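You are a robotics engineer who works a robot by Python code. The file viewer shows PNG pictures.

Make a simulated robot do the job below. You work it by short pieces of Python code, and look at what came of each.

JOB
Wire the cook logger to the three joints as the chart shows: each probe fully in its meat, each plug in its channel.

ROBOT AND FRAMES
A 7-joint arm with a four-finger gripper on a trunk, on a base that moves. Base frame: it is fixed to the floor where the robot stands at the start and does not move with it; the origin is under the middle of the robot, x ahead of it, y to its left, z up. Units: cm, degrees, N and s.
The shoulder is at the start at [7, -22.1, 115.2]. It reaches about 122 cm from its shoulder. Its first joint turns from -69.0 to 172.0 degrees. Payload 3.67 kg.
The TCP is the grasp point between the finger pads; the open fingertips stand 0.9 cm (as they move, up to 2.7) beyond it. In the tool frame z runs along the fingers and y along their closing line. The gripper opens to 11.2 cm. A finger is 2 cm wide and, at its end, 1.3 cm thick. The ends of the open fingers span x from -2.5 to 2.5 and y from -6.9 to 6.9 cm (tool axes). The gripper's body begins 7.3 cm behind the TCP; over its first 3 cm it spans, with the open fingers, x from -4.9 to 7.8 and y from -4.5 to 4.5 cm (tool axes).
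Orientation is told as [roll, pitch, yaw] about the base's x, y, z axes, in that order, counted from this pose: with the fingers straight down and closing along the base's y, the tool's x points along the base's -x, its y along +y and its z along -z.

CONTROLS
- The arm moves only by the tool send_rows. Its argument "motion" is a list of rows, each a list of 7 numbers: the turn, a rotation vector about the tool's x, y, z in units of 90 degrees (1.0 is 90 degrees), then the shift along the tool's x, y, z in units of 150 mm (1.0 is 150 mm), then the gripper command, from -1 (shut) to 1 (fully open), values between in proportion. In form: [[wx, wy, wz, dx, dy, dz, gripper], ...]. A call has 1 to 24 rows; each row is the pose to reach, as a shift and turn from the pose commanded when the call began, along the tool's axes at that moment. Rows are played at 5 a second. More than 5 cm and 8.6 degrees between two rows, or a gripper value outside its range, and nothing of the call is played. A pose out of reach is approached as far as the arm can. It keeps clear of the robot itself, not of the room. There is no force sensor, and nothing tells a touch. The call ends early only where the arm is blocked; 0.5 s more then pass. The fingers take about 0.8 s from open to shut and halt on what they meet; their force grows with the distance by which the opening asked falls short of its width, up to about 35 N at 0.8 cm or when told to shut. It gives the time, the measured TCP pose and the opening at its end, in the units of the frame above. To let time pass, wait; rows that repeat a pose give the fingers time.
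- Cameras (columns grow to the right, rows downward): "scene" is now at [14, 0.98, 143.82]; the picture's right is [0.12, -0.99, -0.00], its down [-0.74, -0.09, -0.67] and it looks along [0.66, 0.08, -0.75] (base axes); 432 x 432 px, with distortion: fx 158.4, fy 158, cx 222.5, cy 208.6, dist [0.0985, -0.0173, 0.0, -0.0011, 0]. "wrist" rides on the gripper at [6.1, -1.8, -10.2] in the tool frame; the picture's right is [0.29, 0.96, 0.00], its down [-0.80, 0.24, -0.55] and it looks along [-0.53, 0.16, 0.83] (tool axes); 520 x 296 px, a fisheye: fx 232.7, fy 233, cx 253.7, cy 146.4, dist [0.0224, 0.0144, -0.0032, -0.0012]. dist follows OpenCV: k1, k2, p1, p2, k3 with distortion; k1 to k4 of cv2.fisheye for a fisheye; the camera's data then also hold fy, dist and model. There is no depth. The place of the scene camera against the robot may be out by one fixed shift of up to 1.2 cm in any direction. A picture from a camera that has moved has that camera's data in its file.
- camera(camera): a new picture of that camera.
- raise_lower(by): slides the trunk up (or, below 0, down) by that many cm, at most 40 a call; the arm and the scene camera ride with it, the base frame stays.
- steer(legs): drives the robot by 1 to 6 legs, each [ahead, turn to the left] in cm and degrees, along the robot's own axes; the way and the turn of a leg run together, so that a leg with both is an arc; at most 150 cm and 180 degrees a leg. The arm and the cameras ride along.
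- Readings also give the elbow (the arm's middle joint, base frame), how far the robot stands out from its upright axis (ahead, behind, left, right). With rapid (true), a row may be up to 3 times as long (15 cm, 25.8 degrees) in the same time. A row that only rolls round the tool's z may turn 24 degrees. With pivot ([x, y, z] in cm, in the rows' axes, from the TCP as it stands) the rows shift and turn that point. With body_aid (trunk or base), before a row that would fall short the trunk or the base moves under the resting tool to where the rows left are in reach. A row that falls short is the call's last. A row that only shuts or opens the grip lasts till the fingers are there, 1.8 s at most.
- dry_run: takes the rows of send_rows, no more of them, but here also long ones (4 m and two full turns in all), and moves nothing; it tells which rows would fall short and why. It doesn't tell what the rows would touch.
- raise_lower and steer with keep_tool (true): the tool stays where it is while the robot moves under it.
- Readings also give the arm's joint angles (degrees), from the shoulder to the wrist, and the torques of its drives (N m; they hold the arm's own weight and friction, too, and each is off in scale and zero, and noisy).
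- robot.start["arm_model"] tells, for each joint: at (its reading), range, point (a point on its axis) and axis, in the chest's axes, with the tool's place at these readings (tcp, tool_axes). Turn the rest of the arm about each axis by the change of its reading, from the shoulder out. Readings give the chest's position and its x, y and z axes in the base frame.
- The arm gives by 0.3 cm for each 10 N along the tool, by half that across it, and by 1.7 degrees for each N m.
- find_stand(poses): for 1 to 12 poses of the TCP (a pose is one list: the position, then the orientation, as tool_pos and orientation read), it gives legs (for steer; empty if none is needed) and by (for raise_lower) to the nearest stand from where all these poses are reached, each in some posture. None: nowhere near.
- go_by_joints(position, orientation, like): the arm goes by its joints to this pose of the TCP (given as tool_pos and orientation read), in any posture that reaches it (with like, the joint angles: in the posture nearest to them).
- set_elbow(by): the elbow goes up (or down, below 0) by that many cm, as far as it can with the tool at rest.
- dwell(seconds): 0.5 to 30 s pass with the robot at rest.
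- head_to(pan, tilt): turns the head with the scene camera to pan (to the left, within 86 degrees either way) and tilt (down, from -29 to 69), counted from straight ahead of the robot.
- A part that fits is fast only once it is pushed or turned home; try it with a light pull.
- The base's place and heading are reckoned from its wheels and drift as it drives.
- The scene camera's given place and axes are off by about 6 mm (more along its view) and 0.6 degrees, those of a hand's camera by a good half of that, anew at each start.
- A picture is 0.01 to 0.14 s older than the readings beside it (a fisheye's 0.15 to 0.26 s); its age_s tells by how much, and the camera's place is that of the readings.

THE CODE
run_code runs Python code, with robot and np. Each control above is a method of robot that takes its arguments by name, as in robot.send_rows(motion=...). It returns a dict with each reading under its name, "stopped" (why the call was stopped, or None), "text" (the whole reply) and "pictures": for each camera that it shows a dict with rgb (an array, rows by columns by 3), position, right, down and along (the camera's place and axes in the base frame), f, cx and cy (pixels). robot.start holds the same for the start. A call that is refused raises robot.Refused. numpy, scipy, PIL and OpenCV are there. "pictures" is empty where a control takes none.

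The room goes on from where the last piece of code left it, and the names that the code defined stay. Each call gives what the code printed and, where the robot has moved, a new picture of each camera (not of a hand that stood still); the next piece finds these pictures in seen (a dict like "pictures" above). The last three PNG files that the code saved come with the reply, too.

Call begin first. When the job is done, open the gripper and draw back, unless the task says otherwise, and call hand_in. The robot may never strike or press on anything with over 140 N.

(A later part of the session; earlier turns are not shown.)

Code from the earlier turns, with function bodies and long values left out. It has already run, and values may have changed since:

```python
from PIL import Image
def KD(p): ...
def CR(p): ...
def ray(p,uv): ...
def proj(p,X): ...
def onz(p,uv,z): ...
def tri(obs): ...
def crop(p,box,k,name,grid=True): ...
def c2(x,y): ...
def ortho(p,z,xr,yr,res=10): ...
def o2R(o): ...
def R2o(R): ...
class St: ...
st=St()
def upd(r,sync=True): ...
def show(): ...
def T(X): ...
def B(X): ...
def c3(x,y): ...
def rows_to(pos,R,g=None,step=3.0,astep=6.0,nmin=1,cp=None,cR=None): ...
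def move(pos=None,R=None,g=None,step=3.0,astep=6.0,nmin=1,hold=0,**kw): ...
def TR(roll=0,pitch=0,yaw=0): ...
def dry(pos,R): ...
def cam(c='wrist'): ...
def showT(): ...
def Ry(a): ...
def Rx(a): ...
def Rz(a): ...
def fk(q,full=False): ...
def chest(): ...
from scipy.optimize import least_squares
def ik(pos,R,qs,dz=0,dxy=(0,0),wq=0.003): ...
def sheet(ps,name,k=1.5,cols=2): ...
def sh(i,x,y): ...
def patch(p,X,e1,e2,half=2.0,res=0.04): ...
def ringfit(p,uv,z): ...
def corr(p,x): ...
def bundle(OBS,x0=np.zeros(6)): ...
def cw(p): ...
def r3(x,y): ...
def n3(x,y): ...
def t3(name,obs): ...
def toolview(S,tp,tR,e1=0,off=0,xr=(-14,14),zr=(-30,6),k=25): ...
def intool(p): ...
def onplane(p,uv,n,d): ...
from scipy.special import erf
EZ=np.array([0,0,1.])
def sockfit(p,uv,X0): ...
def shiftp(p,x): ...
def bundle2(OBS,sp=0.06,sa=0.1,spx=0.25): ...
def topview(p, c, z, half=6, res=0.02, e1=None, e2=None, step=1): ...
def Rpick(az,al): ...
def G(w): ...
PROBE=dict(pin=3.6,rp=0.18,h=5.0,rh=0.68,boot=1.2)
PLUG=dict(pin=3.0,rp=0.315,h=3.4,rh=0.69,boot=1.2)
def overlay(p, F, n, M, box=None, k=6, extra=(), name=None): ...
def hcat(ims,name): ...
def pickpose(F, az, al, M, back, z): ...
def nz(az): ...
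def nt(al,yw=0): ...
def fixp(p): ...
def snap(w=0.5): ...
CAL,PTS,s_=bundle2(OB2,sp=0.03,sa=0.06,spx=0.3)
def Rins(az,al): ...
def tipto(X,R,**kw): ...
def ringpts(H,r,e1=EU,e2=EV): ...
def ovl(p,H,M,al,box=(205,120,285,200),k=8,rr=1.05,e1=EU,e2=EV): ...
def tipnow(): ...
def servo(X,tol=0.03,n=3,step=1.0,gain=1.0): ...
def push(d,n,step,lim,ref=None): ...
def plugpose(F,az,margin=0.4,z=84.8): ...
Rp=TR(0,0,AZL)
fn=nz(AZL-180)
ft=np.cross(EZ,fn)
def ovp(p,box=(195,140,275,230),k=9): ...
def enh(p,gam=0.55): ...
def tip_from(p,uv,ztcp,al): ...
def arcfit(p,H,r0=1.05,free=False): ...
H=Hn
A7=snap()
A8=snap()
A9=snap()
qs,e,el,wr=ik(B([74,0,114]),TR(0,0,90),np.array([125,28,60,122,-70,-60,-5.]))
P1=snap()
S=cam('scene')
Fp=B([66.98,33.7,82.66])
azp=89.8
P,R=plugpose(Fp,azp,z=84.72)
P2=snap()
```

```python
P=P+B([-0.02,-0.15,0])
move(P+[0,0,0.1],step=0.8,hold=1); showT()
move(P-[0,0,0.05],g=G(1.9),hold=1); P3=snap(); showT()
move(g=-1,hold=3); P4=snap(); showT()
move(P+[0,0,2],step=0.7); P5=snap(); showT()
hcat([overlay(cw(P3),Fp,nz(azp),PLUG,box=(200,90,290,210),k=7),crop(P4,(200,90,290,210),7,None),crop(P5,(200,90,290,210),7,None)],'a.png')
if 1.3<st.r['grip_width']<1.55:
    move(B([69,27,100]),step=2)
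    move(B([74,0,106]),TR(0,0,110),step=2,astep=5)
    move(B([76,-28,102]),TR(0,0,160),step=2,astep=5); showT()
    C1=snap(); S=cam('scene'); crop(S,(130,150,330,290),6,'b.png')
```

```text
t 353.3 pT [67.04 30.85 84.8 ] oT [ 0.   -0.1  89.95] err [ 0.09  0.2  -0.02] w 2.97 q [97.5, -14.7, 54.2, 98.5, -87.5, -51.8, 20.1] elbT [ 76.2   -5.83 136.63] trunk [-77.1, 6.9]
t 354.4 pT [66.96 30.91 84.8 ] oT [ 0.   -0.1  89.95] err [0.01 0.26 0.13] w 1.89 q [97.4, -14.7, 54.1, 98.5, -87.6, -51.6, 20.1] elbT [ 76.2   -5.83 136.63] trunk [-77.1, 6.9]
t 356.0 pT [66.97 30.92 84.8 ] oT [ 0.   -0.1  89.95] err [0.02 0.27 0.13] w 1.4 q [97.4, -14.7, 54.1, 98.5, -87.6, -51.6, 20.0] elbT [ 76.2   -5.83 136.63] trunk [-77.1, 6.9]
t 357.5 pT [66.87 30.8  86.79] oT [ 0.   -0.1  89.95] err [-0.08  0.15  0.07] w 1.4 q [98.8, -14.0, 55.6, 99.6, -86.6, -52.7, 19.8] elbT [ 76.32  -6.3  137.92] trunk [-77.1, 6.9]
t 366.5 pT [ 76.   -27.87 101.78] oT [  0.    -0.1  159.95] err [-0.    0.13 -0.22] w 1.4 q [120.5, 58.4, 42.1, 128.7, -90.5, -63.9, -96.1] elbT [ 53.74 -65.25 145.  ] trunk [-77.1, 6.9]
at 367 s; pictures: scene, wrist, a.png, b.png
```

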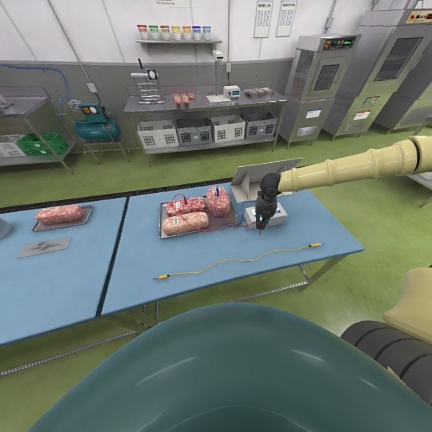

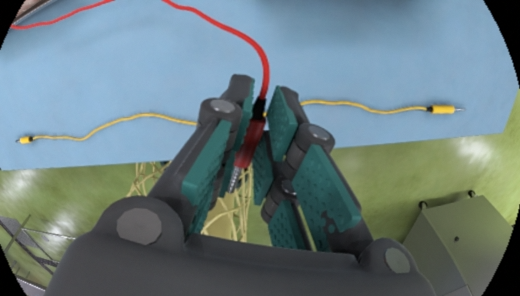

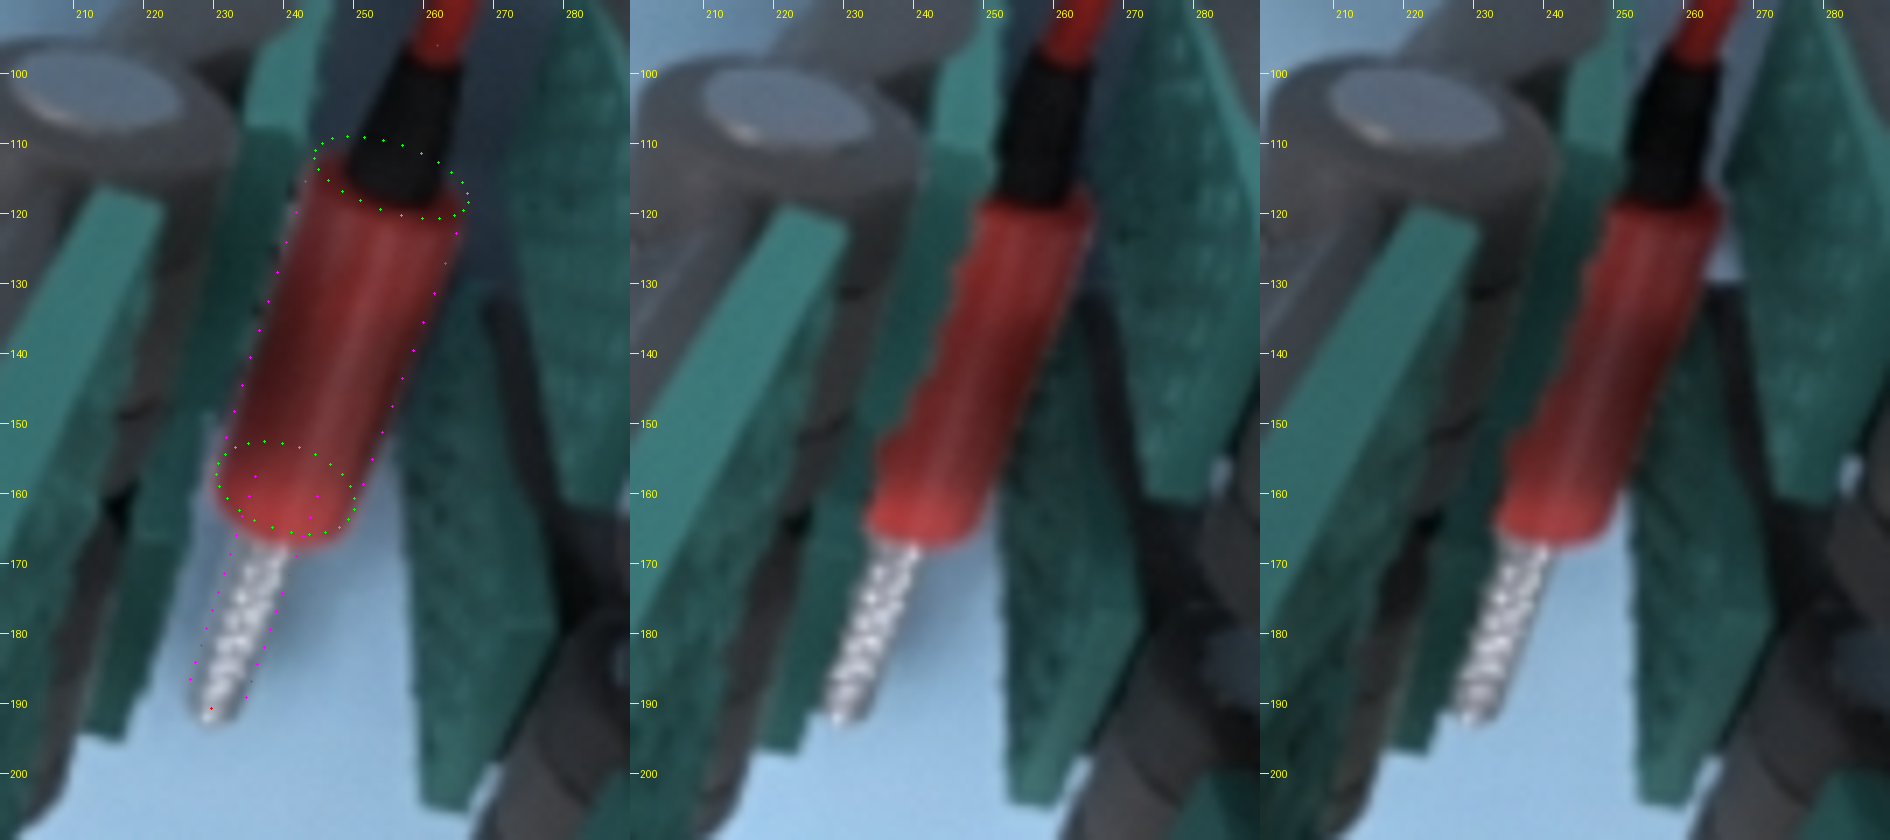

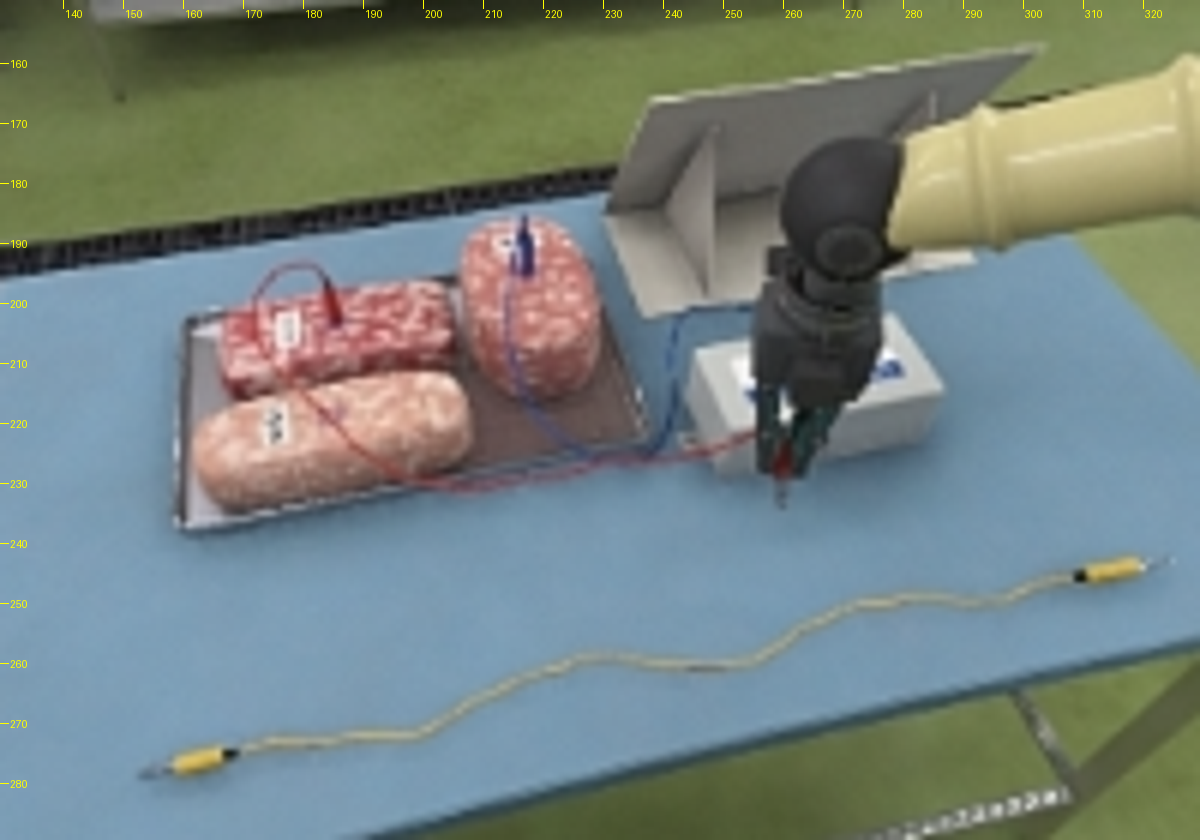

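```python
ims=[]
for pos in ([78,-35,103],[79,-41,104]):
    move(B(pos),TR(0,0,180),step=1.5,astep=5); C1=snap(); S=cam('scene'); ims.append(crop(S,(150,170,300,250),6,None))
showT(); hcat(ims,'a.png')
```

```text
t 371.2 pT [ 79.   -41.06 103.99] oT [  -0.4    -0.1  -179.95] err [ 0.   -0.06 -0.01] w 1.4 q [128.0, 70.6, 38.3, 121.0, -87.0, -70.7, -135.6] elbT [ 44.17 -70.54 141.79] trunk [-76.7, 7.3]
at 371 s; pictures: scene, wrist, a.png
```

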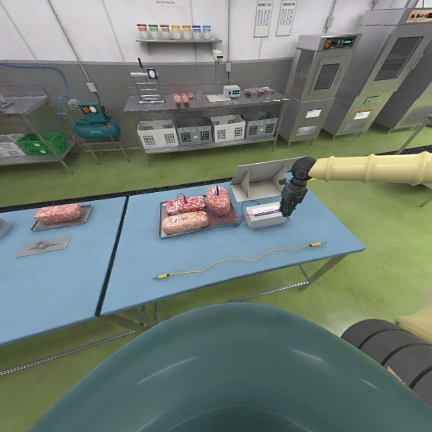

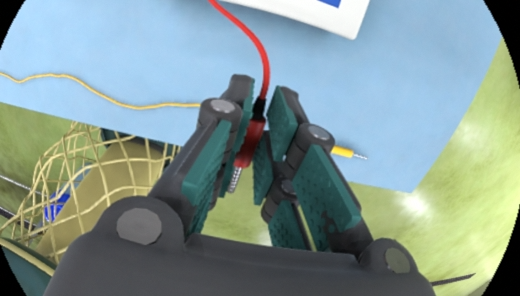

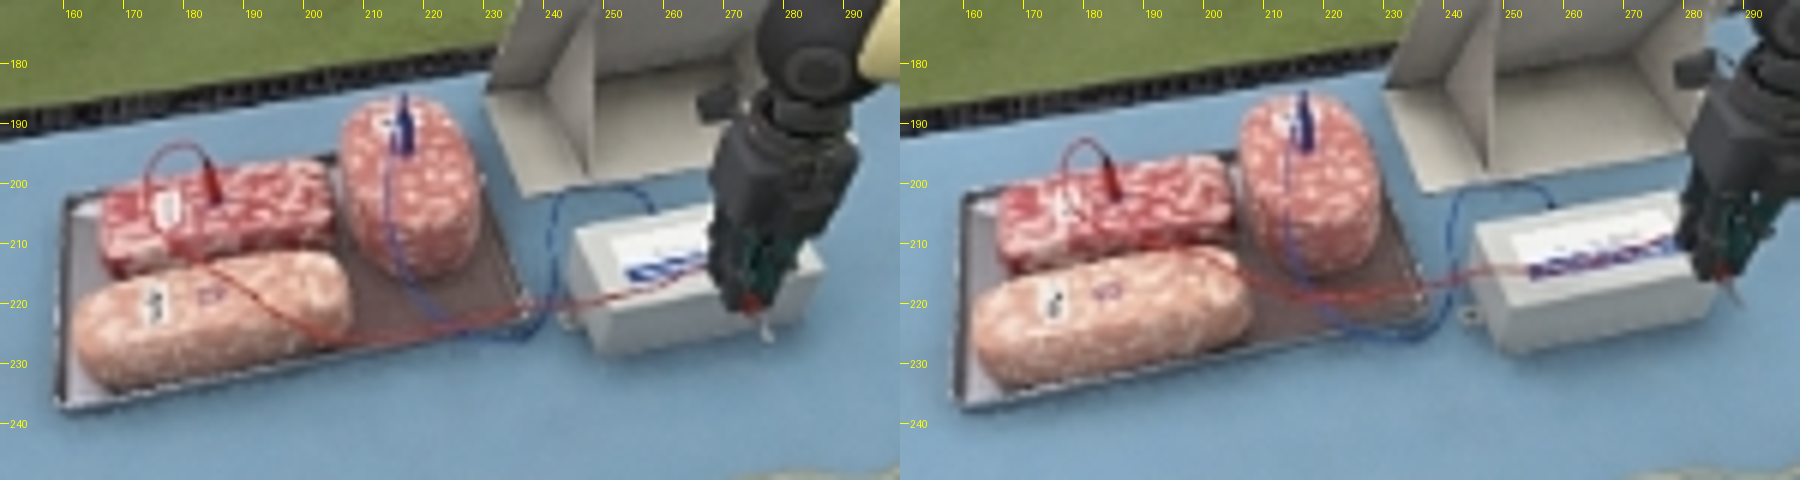

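```python
move(B([84,-27,103]),TR(0,0,190),step=1.5)
move(B([100,-25,101]),TR(0,0,192),step=1.5); C1=snap(); S=cam('scene'); crop(S,(150,160,300,260),8,'b.png')
WT=intool(P5); tipT=onplane(WT,(229.4,193.0),[0,0,1],2.07)+[0.09,0.01,0]; print(tipT)
H=PTS['ch3'].copy(); H[2]=85.92
tipto(H+fn*0.8+[0,0,8],Rp,step=1.5); C2=snap()
tipto(H+fn*0.8+[0,0,2.5],Rp,step=1.5); C3=snap(); showT()
hcat([ovp(C3,(195,90,285,220),7),crop(C3,(195,90,285,220),7,None)],'a.png')
```

```text
[-5.85  0.    2.07]
t 381.4 pT [102.48 -32.32  90.34] oT [  -0.3     0.1  -177.55] err [-0.05 -0.17 -0.15] w 1.4 q [101.4, 40.6, 47.9, 85.0, -76.2, -56.6, -145.3] elbT [ 68.17 -53.92 138.16] trunk [-76.7, 7.3]
at 381 s; pictures: scene, wrist, b.png, a.png
```

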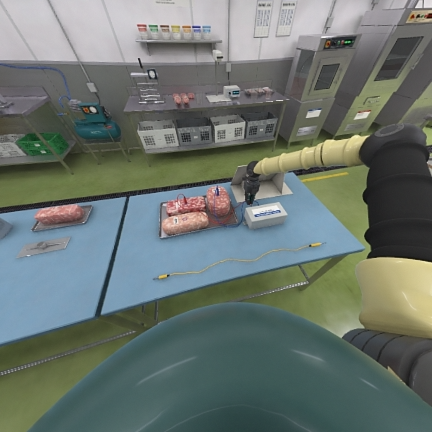

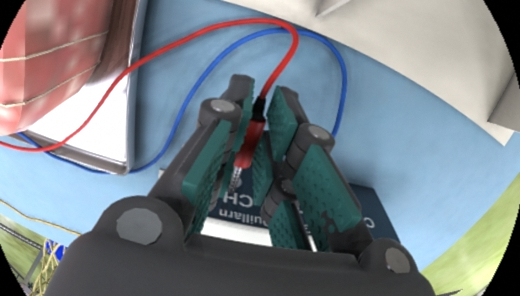

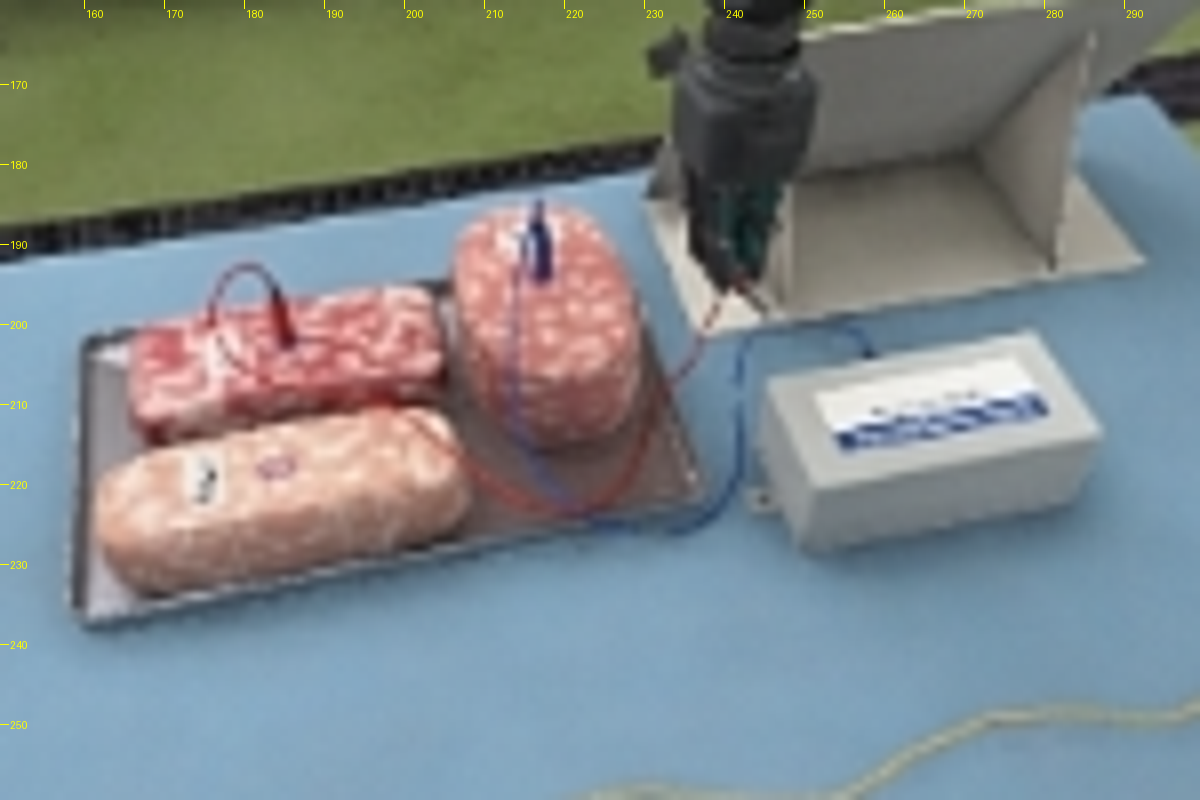

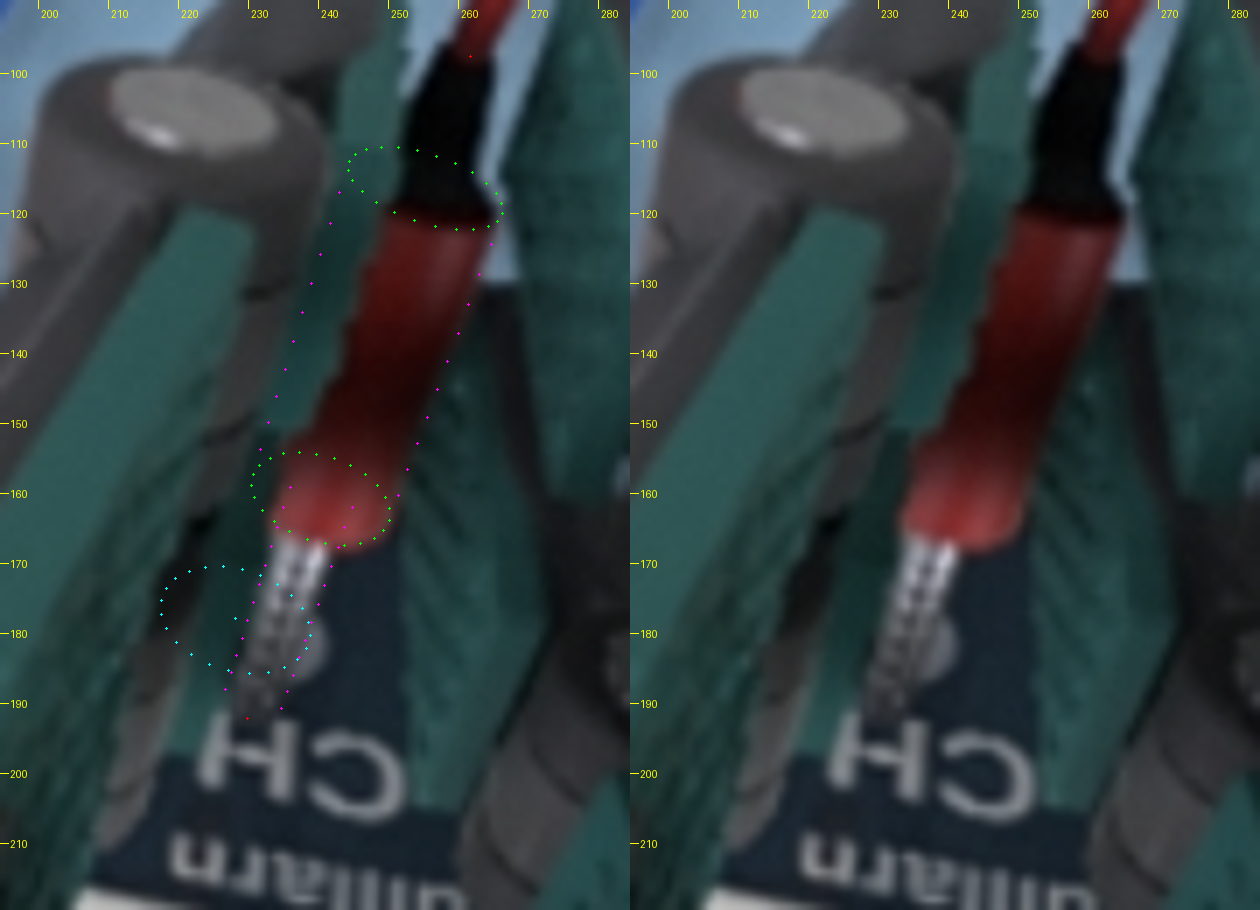

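```python
move(st.cp+B([0,-0.1,-2.36])-fn*0.35,step=1,hold=1); C4=snap(); showT()
def sockarc(p,H):
    pc=cw(p); im,A,Bb=patch(pc,H,ft,EZ,1.35,0.03)
    uv=proj(pc,H+A.reshape(-1,1)*ft+Bb.reshape(-1,1)*EZ).reshape(A.shape+(2,))
    v=im[...,0].astype(float); r0=np.hypot(A,Bb)
    m=((uv[...,1]>198.5)|(uv[...,0]>237+(190-uv[...,1])*0.33))&(r0>0.6)&(r0<1.3)
    def f(x):
        r=np.hypot(A-x[0],Bb-x[1]); return (x[2]+(x[3]+x[4]*A+x[5]*Bb)*0.5*(1+erf((0.91-r)/0.09))-v)[m]
    x=least_squares(f,[0,0,20,70,0,0],loss='soft_l1',f_scale=6).x
    return H+x[0]*ft+x[1]*EZ
Hn=sockarc(C4,H); H=sockarc(C4,Hn); print(T(H),proj(cw(C4),H),'tip-H',T(tipnow()-H))
hcat([ovp(C4,(205,160,260,225),13),crop(C4,(205,160,260,225),13,None)],'a.png')
```

```text
t 383.0 pT [102.18 -32.14  87.91] oT [  -0.2     0.1  -177.55] err [ 0.    0.12 -0.22] w 1.4 q [100.0, 40.1, 47.1, 84.5, -76.6, -54.8, -145.2] elbT [ 68.28 -53.61 136.97] trunk [-76.7, 7.3]
[ 95.88 -32.34  85.83] [227.54 196.19] tip-H [ 0.46 -0.05 -0.  ]
at 383 s; pictures: scene, wrist, a.png
```

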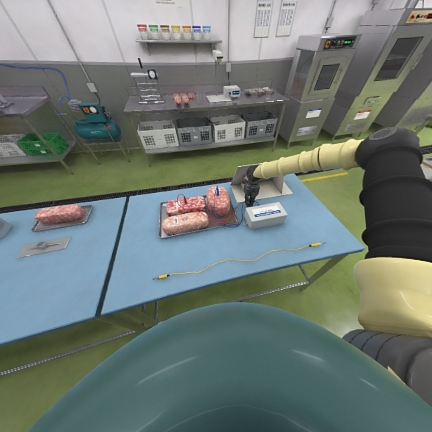

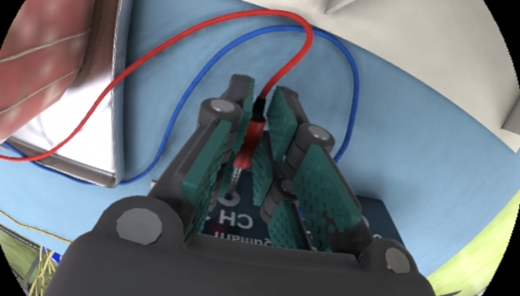

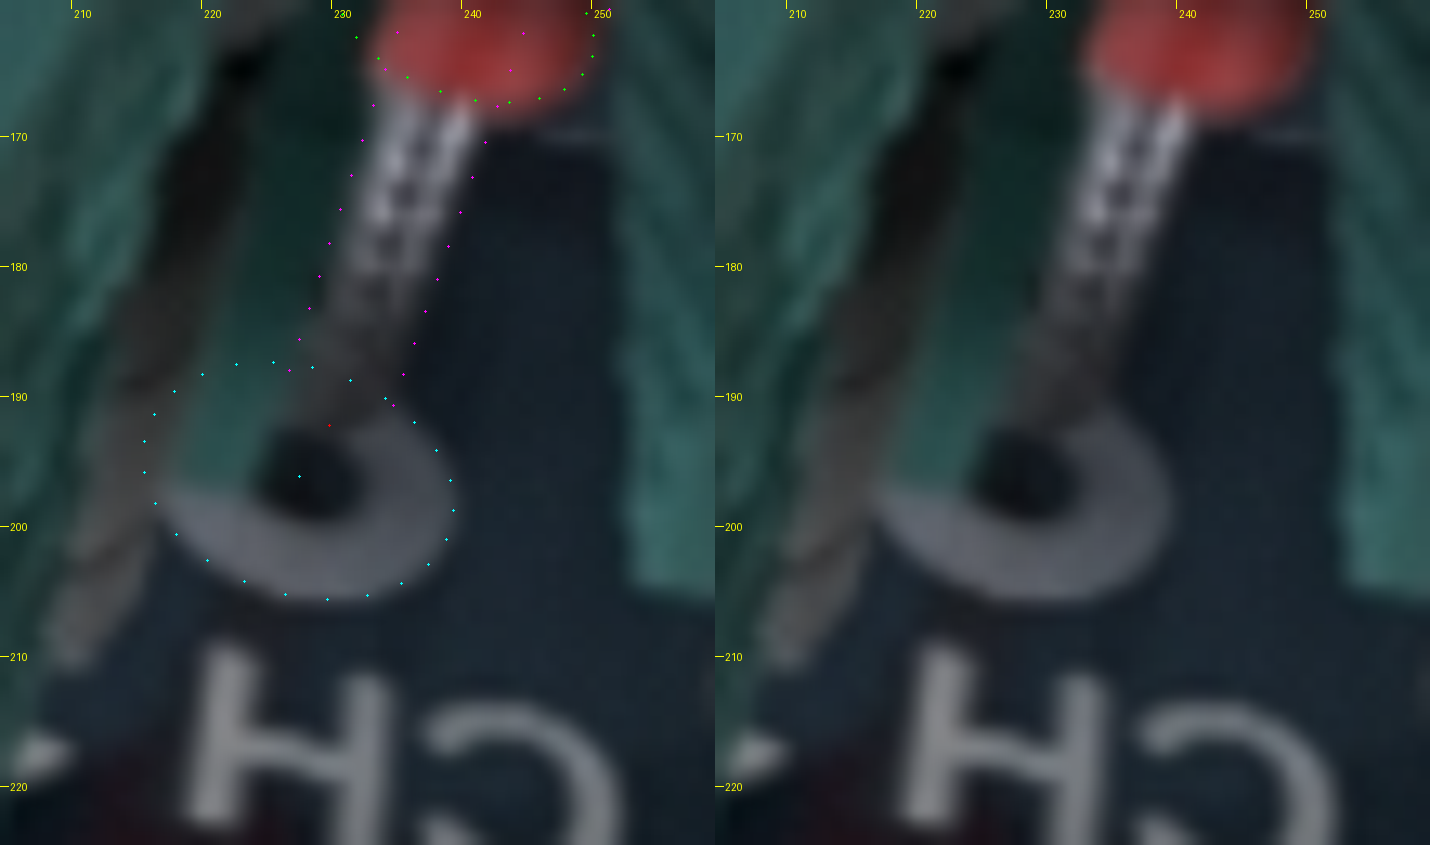

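```python
move(st.cp+B([0,0.04,0.03]),hold=1)
e0=B([-0.03,0.0,-0.17])
ok=push(-fn,6,0.22,0.3)
C5=snap(); hcat([ovp(C5,(205,160,260,225),13),crop(C5,(205,160,260,225),13,None)],'a.png')
```

```text
depth -0.33 lag 0.13 tip-H [ 0.34 -0.1   0.09] e [0.13 0.04 0.02] [  -0.2     0.2  -177.55] 1.4 [69.37, -5.1, 11.3, -1.49, 0.44, -0.21]
depth -0.01 lag 0.03 tip-H [ 0.01 -0.08 -0.01] e [ 0.02  0.08 -0.08] [  -0.2     0.2  -177.45] 1.4 [68.95, -5.33, 11.4, -1.7, 0.39, -0.21]
depth 0.16 lag 0.07 tip-H [-0.16 -0.15  0.16] e [0.07 0.02 0.09] [  -0.2     0.2  -177.45] 1.4 [67.69, -5.64, 11.21, -0.99, 0.6, -0.25]
depth 0.43 lag 0.03 tip-H [-0.43 -0.23  0.27] e [ 0.03 -0.06  0.18] [  -0.1     0.   -177.55] 1.4 [65.75, -5.7, 10.78, 0.41, 0.63, 0.05]
depth 0.58 lag 0.10 tip-H [-0.57 -0.17  0.17] e [0.1  0.02 0.08] [  -0.2     0.   -177.45] 1.4 [66.4, -6.48, 10.75, 0.55, 0.77, -0.14]
depth 0.81 lag 0.09 tip-H [-0.81 -0.07  0.19] e [0.08 0.13 0.11] [  -0.1     0.1  -177.45] 1.4 [65.84, -6.76, 11.25, 1.01, 1.38, -0.07]
at 387 s; pictures: scene, wrist, a.png
```

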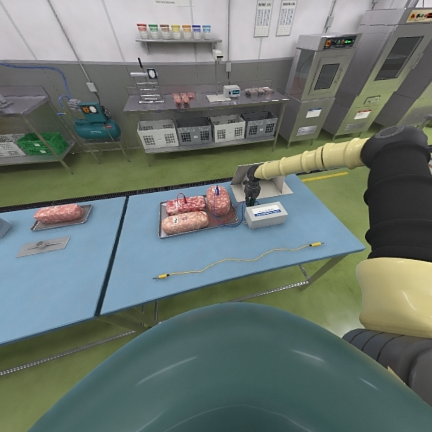

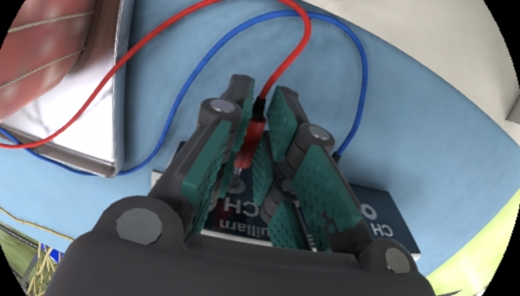

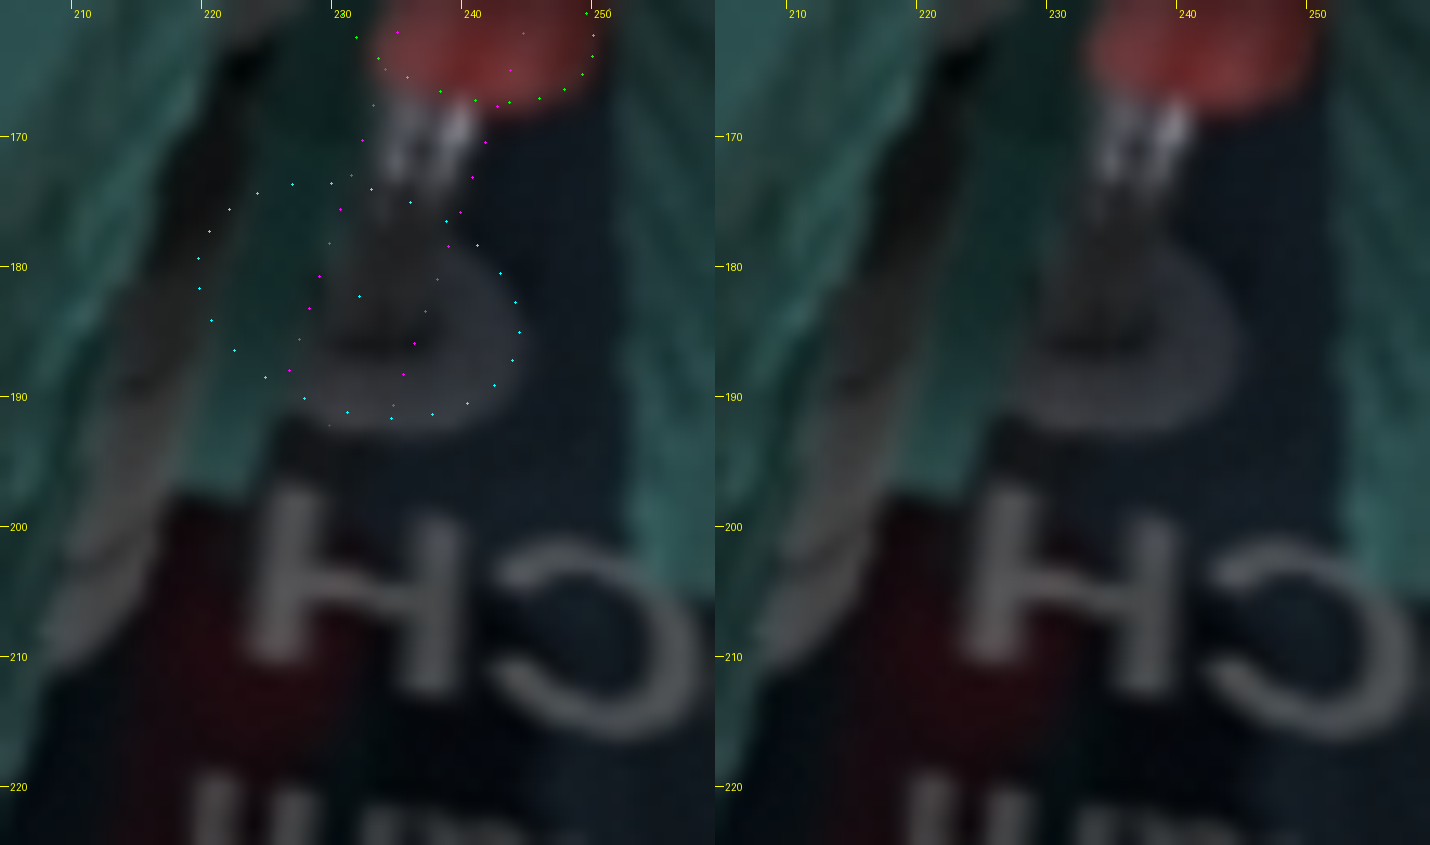

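```python
move(st.cp+B([0,0.05,0.1]),hold=1)
ok=push(-fn,6,0.28,0.55)
if ok: ok=push(-fn,10,0.16,0.8)
C6=snap(); hcat([ovp(enh(C6),(205,100,280,200),9),crop(enh(C6),(205,100,280,200),9,None)],'a.png')
```

```text
depth 1.05 lag 0.12 tip-H [-1.04 -0.16  0.16] e [ 0.12  0.01 -0.01] [  -0.1     0.2  -177.35] 1.4 [65.67, -6.86, 11.59, 1.73, 1.85, -0.16]
depth 1.32 lag 0.13 tip-H [-1.31 -0.2   0.2 ] e [ 0.13 -0.01  0.03] [  -0.1     0.2  -177.35] 1.4 [65.34, -6.88, 11.62, 2.43, 1.8, -0.11]
depth 1.66 lag 0.07 tip-H [-1.66 -0.18  0.23] e [0.07 0.01 0.06] [  -0.1     0.2  -177.35] 1.4 [64.45, -7.08, 11.44, 2.64, 1.94, -0.29]
depth 1.78 lag 0.23 tip-H [-1.77 -0.23  0.28] e [ 0.23 -0.02  0.12] [  -0.1     0.3  -177.35] 1.4 [61.77, -6.61, 10.05, 4.89, 2.61, -1.13]
depth 1.81 lag 0.48 tip-H [-1.8  -0.28  0.11] e [ 0.48 -0.06 -0.04] [   0.      0.4  -177.35] 1.4 [57.48, -6.33, 8.73, 6.63, 3.33, -2.1]
depth 2.16 lag 0.41 tip-H [-2.15 -0.24  0.22] e [ 0.41 -0.01  0.07] [   0.      0.4  -177.35] 1.4 [59.07, -6.15, 9.53, 5.89, 2.95, -1.74]
depth 2.41 lag 0.31 tip-H [-2.41 -0.22  0.12] e [ 0.31  0.01 -0.03] [   0.      0.4  -177.45] 1.4 [59.22, -5.98, 9.46, 5.71, 2.79, -1.58]
depth 2.45 lag 0.43 tip-H [-2.45 -0.15  0.09] e [ 0.43  0.09 -0.05] [   0.      0.5  -177.45] 1.4 [59.47, -6.1, 9.3, 5.71, 2.7, -1.65]
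depth 2.61 lag 0.43 tip-H [-2.61 -0.14  0.09] e [ 0.42  0.1  -0.05] [  -0.1     0.5  -177.45] 1.4 [58.85, -6.17, 9.56, 5.73, 2.75, -1.7]
depth 2.70 lag 0.50 tip-H [-2.7  -0.12  0.24] e [0.5  0.12 0.1 ] [  -0.1     0.5  -177.45] 1.4 [58.86, -6.29, 9.58, 5.69, 2.91, -1.78]
depth 2.81 lag 0.56 tip-H [-2.8  -0.19  0.19] e [0.55 0.05 0.05] [  -0.2     0.5  -177.55] 1.4 [57.81, -6.29, 8.99, 7.53, 3.37, -2.17]
depth 2.80 lag 0.72 tip-H [-2.8  -0.19  0.19] e [0.71 0.06 0.06] [  -0.1     0.6  -177.55] 1.4 [55.7, -6.1, 8.18, 9.49, 4.11, -2.82]
depth 2.80 lag 0.87 tip-H [-2.8  -0.2   0.18] e [0.86 0.07 0.07] [  -0.1     0.8  -177.45] 1.4 [52.87, -6.5, 7.8, 10.66, 4.79, -3.55]
at 395 s; pictures: scene, wrist, a.png
```

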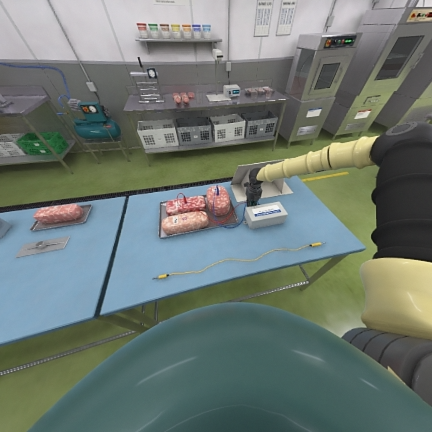

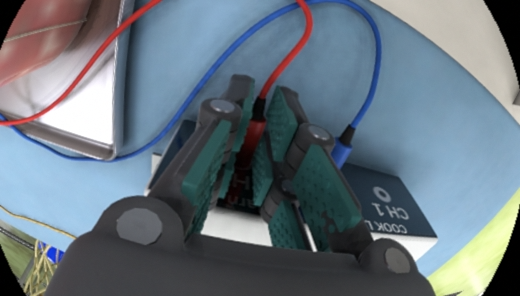

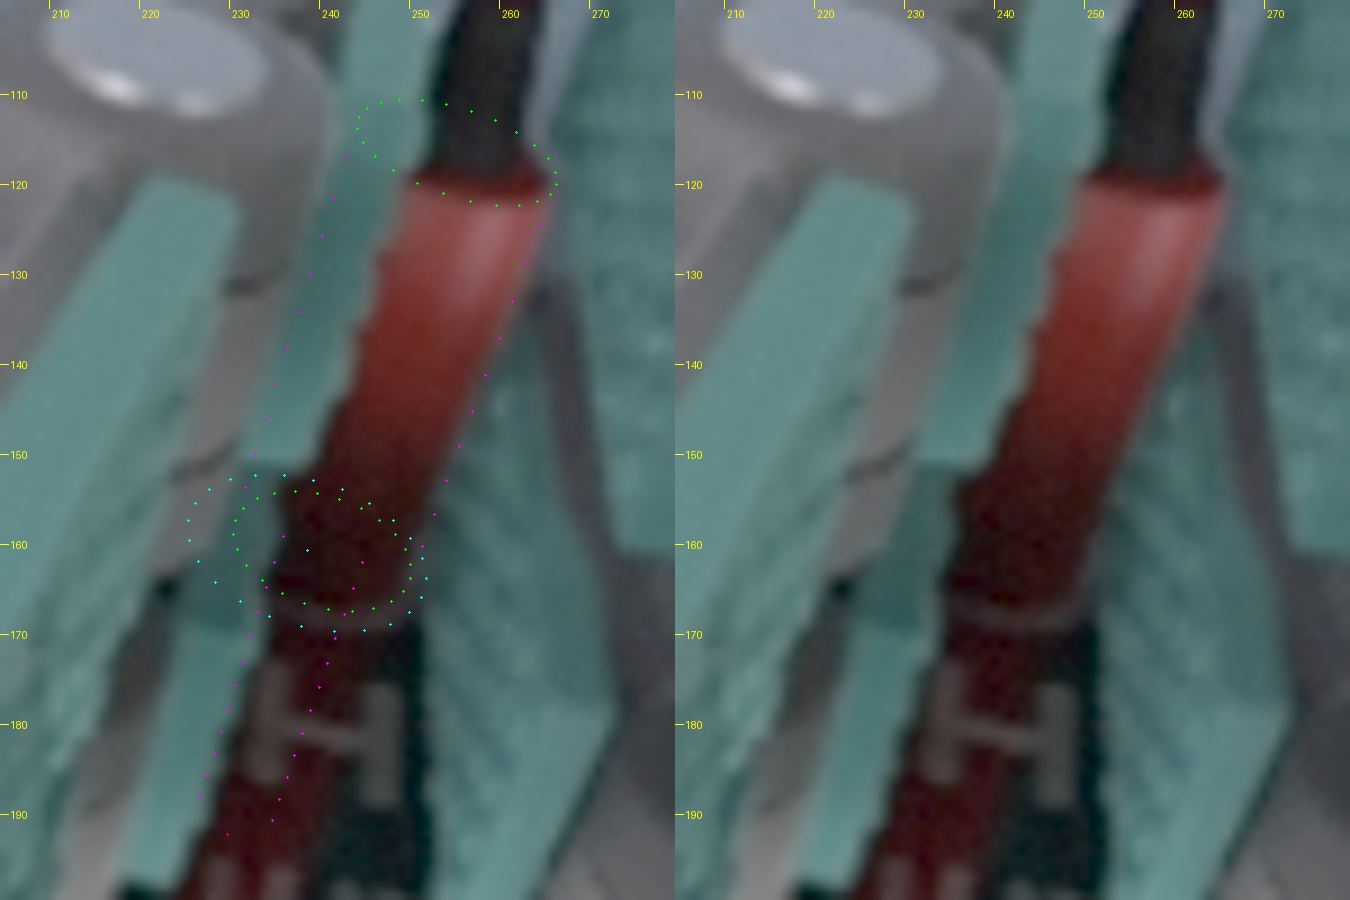

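```python
push(-fn,1,0.15,1.2)
move(st.cp+fn*0.8,hold=1); showT()
move(g=G(3.2),hold=3); C7=snap()
move(st.cp+[0,0,6],step=1.5); move(g=G(8),hold=2); C8=snap(); showT()
move(B([93,-35,98]),step=1.5); C9=snap(); showT()
hcat([overlay(cw(enh(C7)),H,-fn,PLUG,box=(205,90,285,190),k=7),overlay(cw(enh(C8)),H,-fn,PLUG,box=(205,60,275,160),k=7),crop(enh(C9),(210,0,320,80),7,None)],'a.png')
```

```text
depth 2.81 lag 1.00 tip-H [-2.8  -0.2   0.16] e [1.   0.07 0.08] [  -0.2     1.1  -177.45] 1.4 [50.55, -5.12, 6.17, 13.13, 5.4, -4.89]
t 396.3 pT [ 98.91 -32.3   88.1 ] oT [  -0.1     0.   -177.55] err [ 0.2   0.02 -0.16] w 1.4 q [101.4, 42.8, 46.1, 90.3, -79.9, -54.0, -141.4] elbT [ 66.49 -55.63 137.75] trunk [-76.7, 7.3]
t 400.8 pT [ 98.65 -32.24  94.03] oT [  -0.2     0.   -177.45] err [-0.06  0.08 -0.23] w 7.99 q [106.5, 44.4, 46.4, 93.1, -78.0, -57.8, -141.7] elbT [ 65.12 -56.62 140.62] trunk [-77.2, 6.8]
t 402.8 pT [ 92.92 -34.94  97.81] oT [  -0.2     0.   -177.45] err [-0.08  0.06 -0.19] w 7.99 q [113.0, 51.2, 43.7, 102.6, -80.7, -59.8, -139.3] elbT [ 59.69 -61.01 143.69] trunk [-77.2, 6.8]
at 403 s; pictures: scene, wrist, a.png
```

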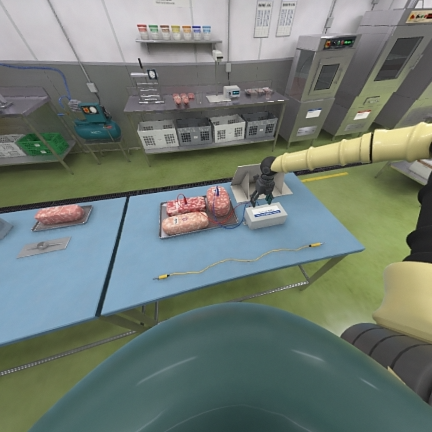

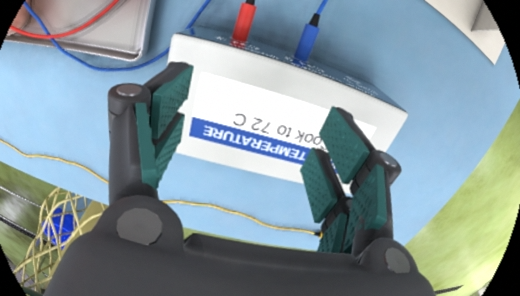

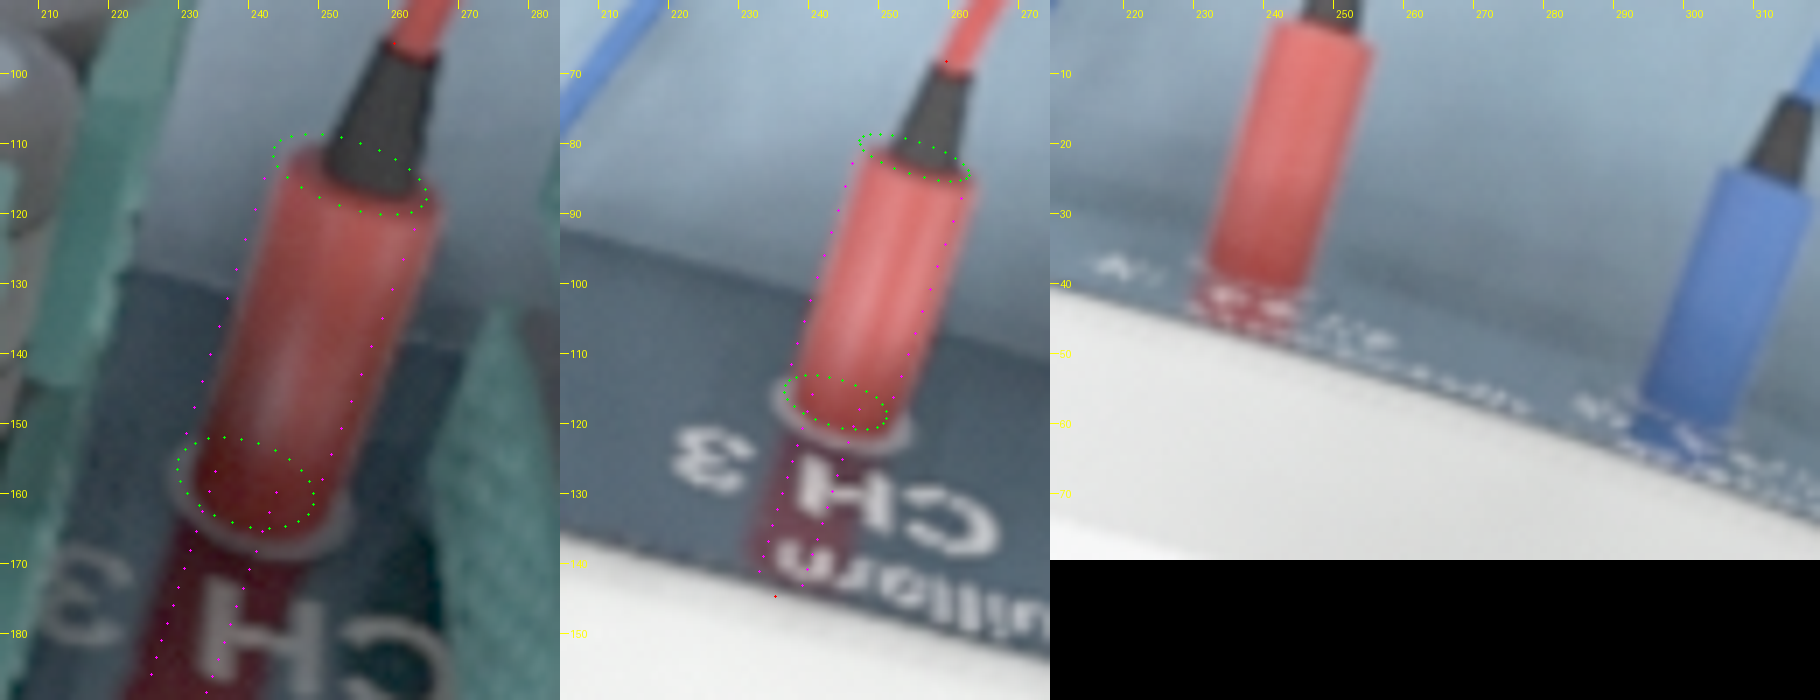

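```python
move(B([85,-33,112]),g=G(5))
move(B([72,5,106]),TR(0,0,100),astep=8)
move(B([67.5,19,91]),TR(0,0,90)); P1=snap(); showT()
Image.fromarray(topview(P1,(67,22),82.66,6,.015)).save('b.png')
```

```text
t 411.9 pT [67.33 19.05 91.08] oT [ 0.1  -0.1  89.75] err [-0.17  0.05  0.08] w 4.99 q [108.4, -5.2, 50.8, 113.9, -87.2, -45.9, 21.6] elbT [ 76.5  -14.52 146.25] trunk [-77.2, 6.8]
at 412 s; pictures: scene, wrist, b.png
```

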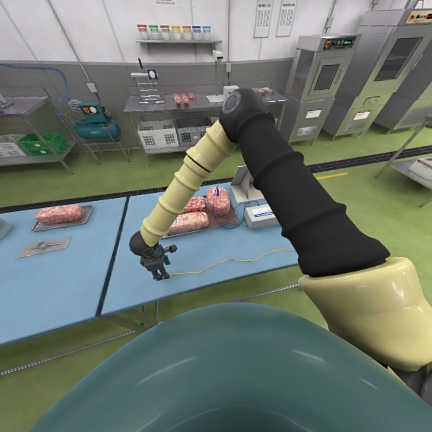

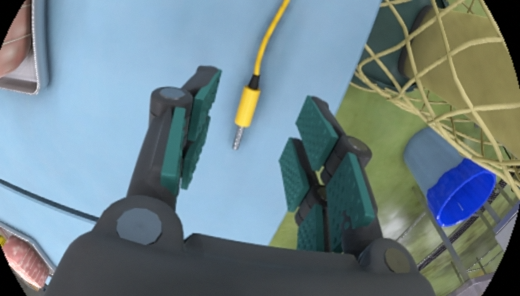

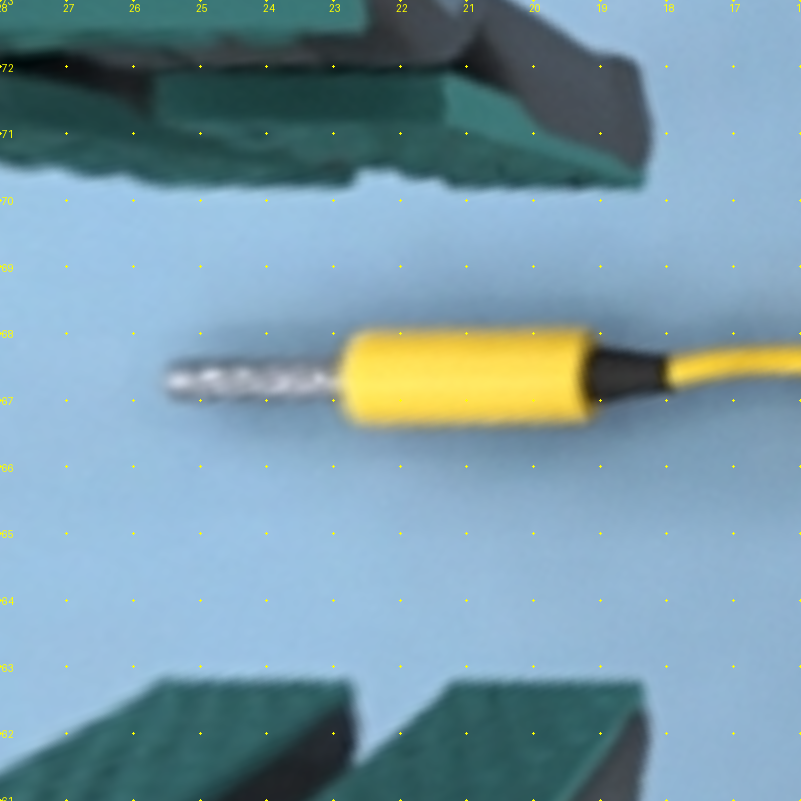

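```python
Fp=B([67.33,22.55,82.66]); azp=91.2
P,R=plugpose(Fp,azp,z=84.68); P=P+B([0.12,0,0])
move(P+[0,0,2],R,g=G(3.0),step=1.5); move(P+[0,0,0.1],step=0.8,hold=1)
move(P,g=G(1.9),hold=1); move(g=-1,hold=3); showT()
move(P+[0,0,2],step=0.7); move(P+B([8.5,-0.7,2]),step=1.5); move(P+B([8.5,-0.7,0.05]),step=0.6,hold=1); showT()
move(g=G(2.2),hold=2); move(g=G(3.5),hold=2)
move(st.cp+[0,0,7],step=1.5); P1=snap()
move(B([76,-5,106]),TR(0,0,60),astep=8)
S=cam('scene'); crop(S,(90,110,370,310),5,'a.png'); crop(P1,(0,0,520,296),2,'b.png')
```

```text
t 416.0 pT [67.54 19.69 84.67] oT [ 0.1   0.   91.25] err [ 0.02  0.04 -0.01] w 1.4 q [103.2, -8.2, 47.0, 109.7, -91.5, -43.7, 22.1] elbT [ 77.35 -11.91 141.68] trunk [-77.2, 6.8]
t 419.9 pT [75.93 19.1  84.7 ] oT [ 0.1   0.   91.25] err [-0.08  0.15 -0.03] w 1.4 q [101.9, -4.6, 47.0, 101.7, -84.6, -45.0, 8.0] elbT [ 77.86 -15.15 140.73] trunk [-77.2, 6.8]
at 426 s; pictures: scene, wrist, a.png, b.png
```

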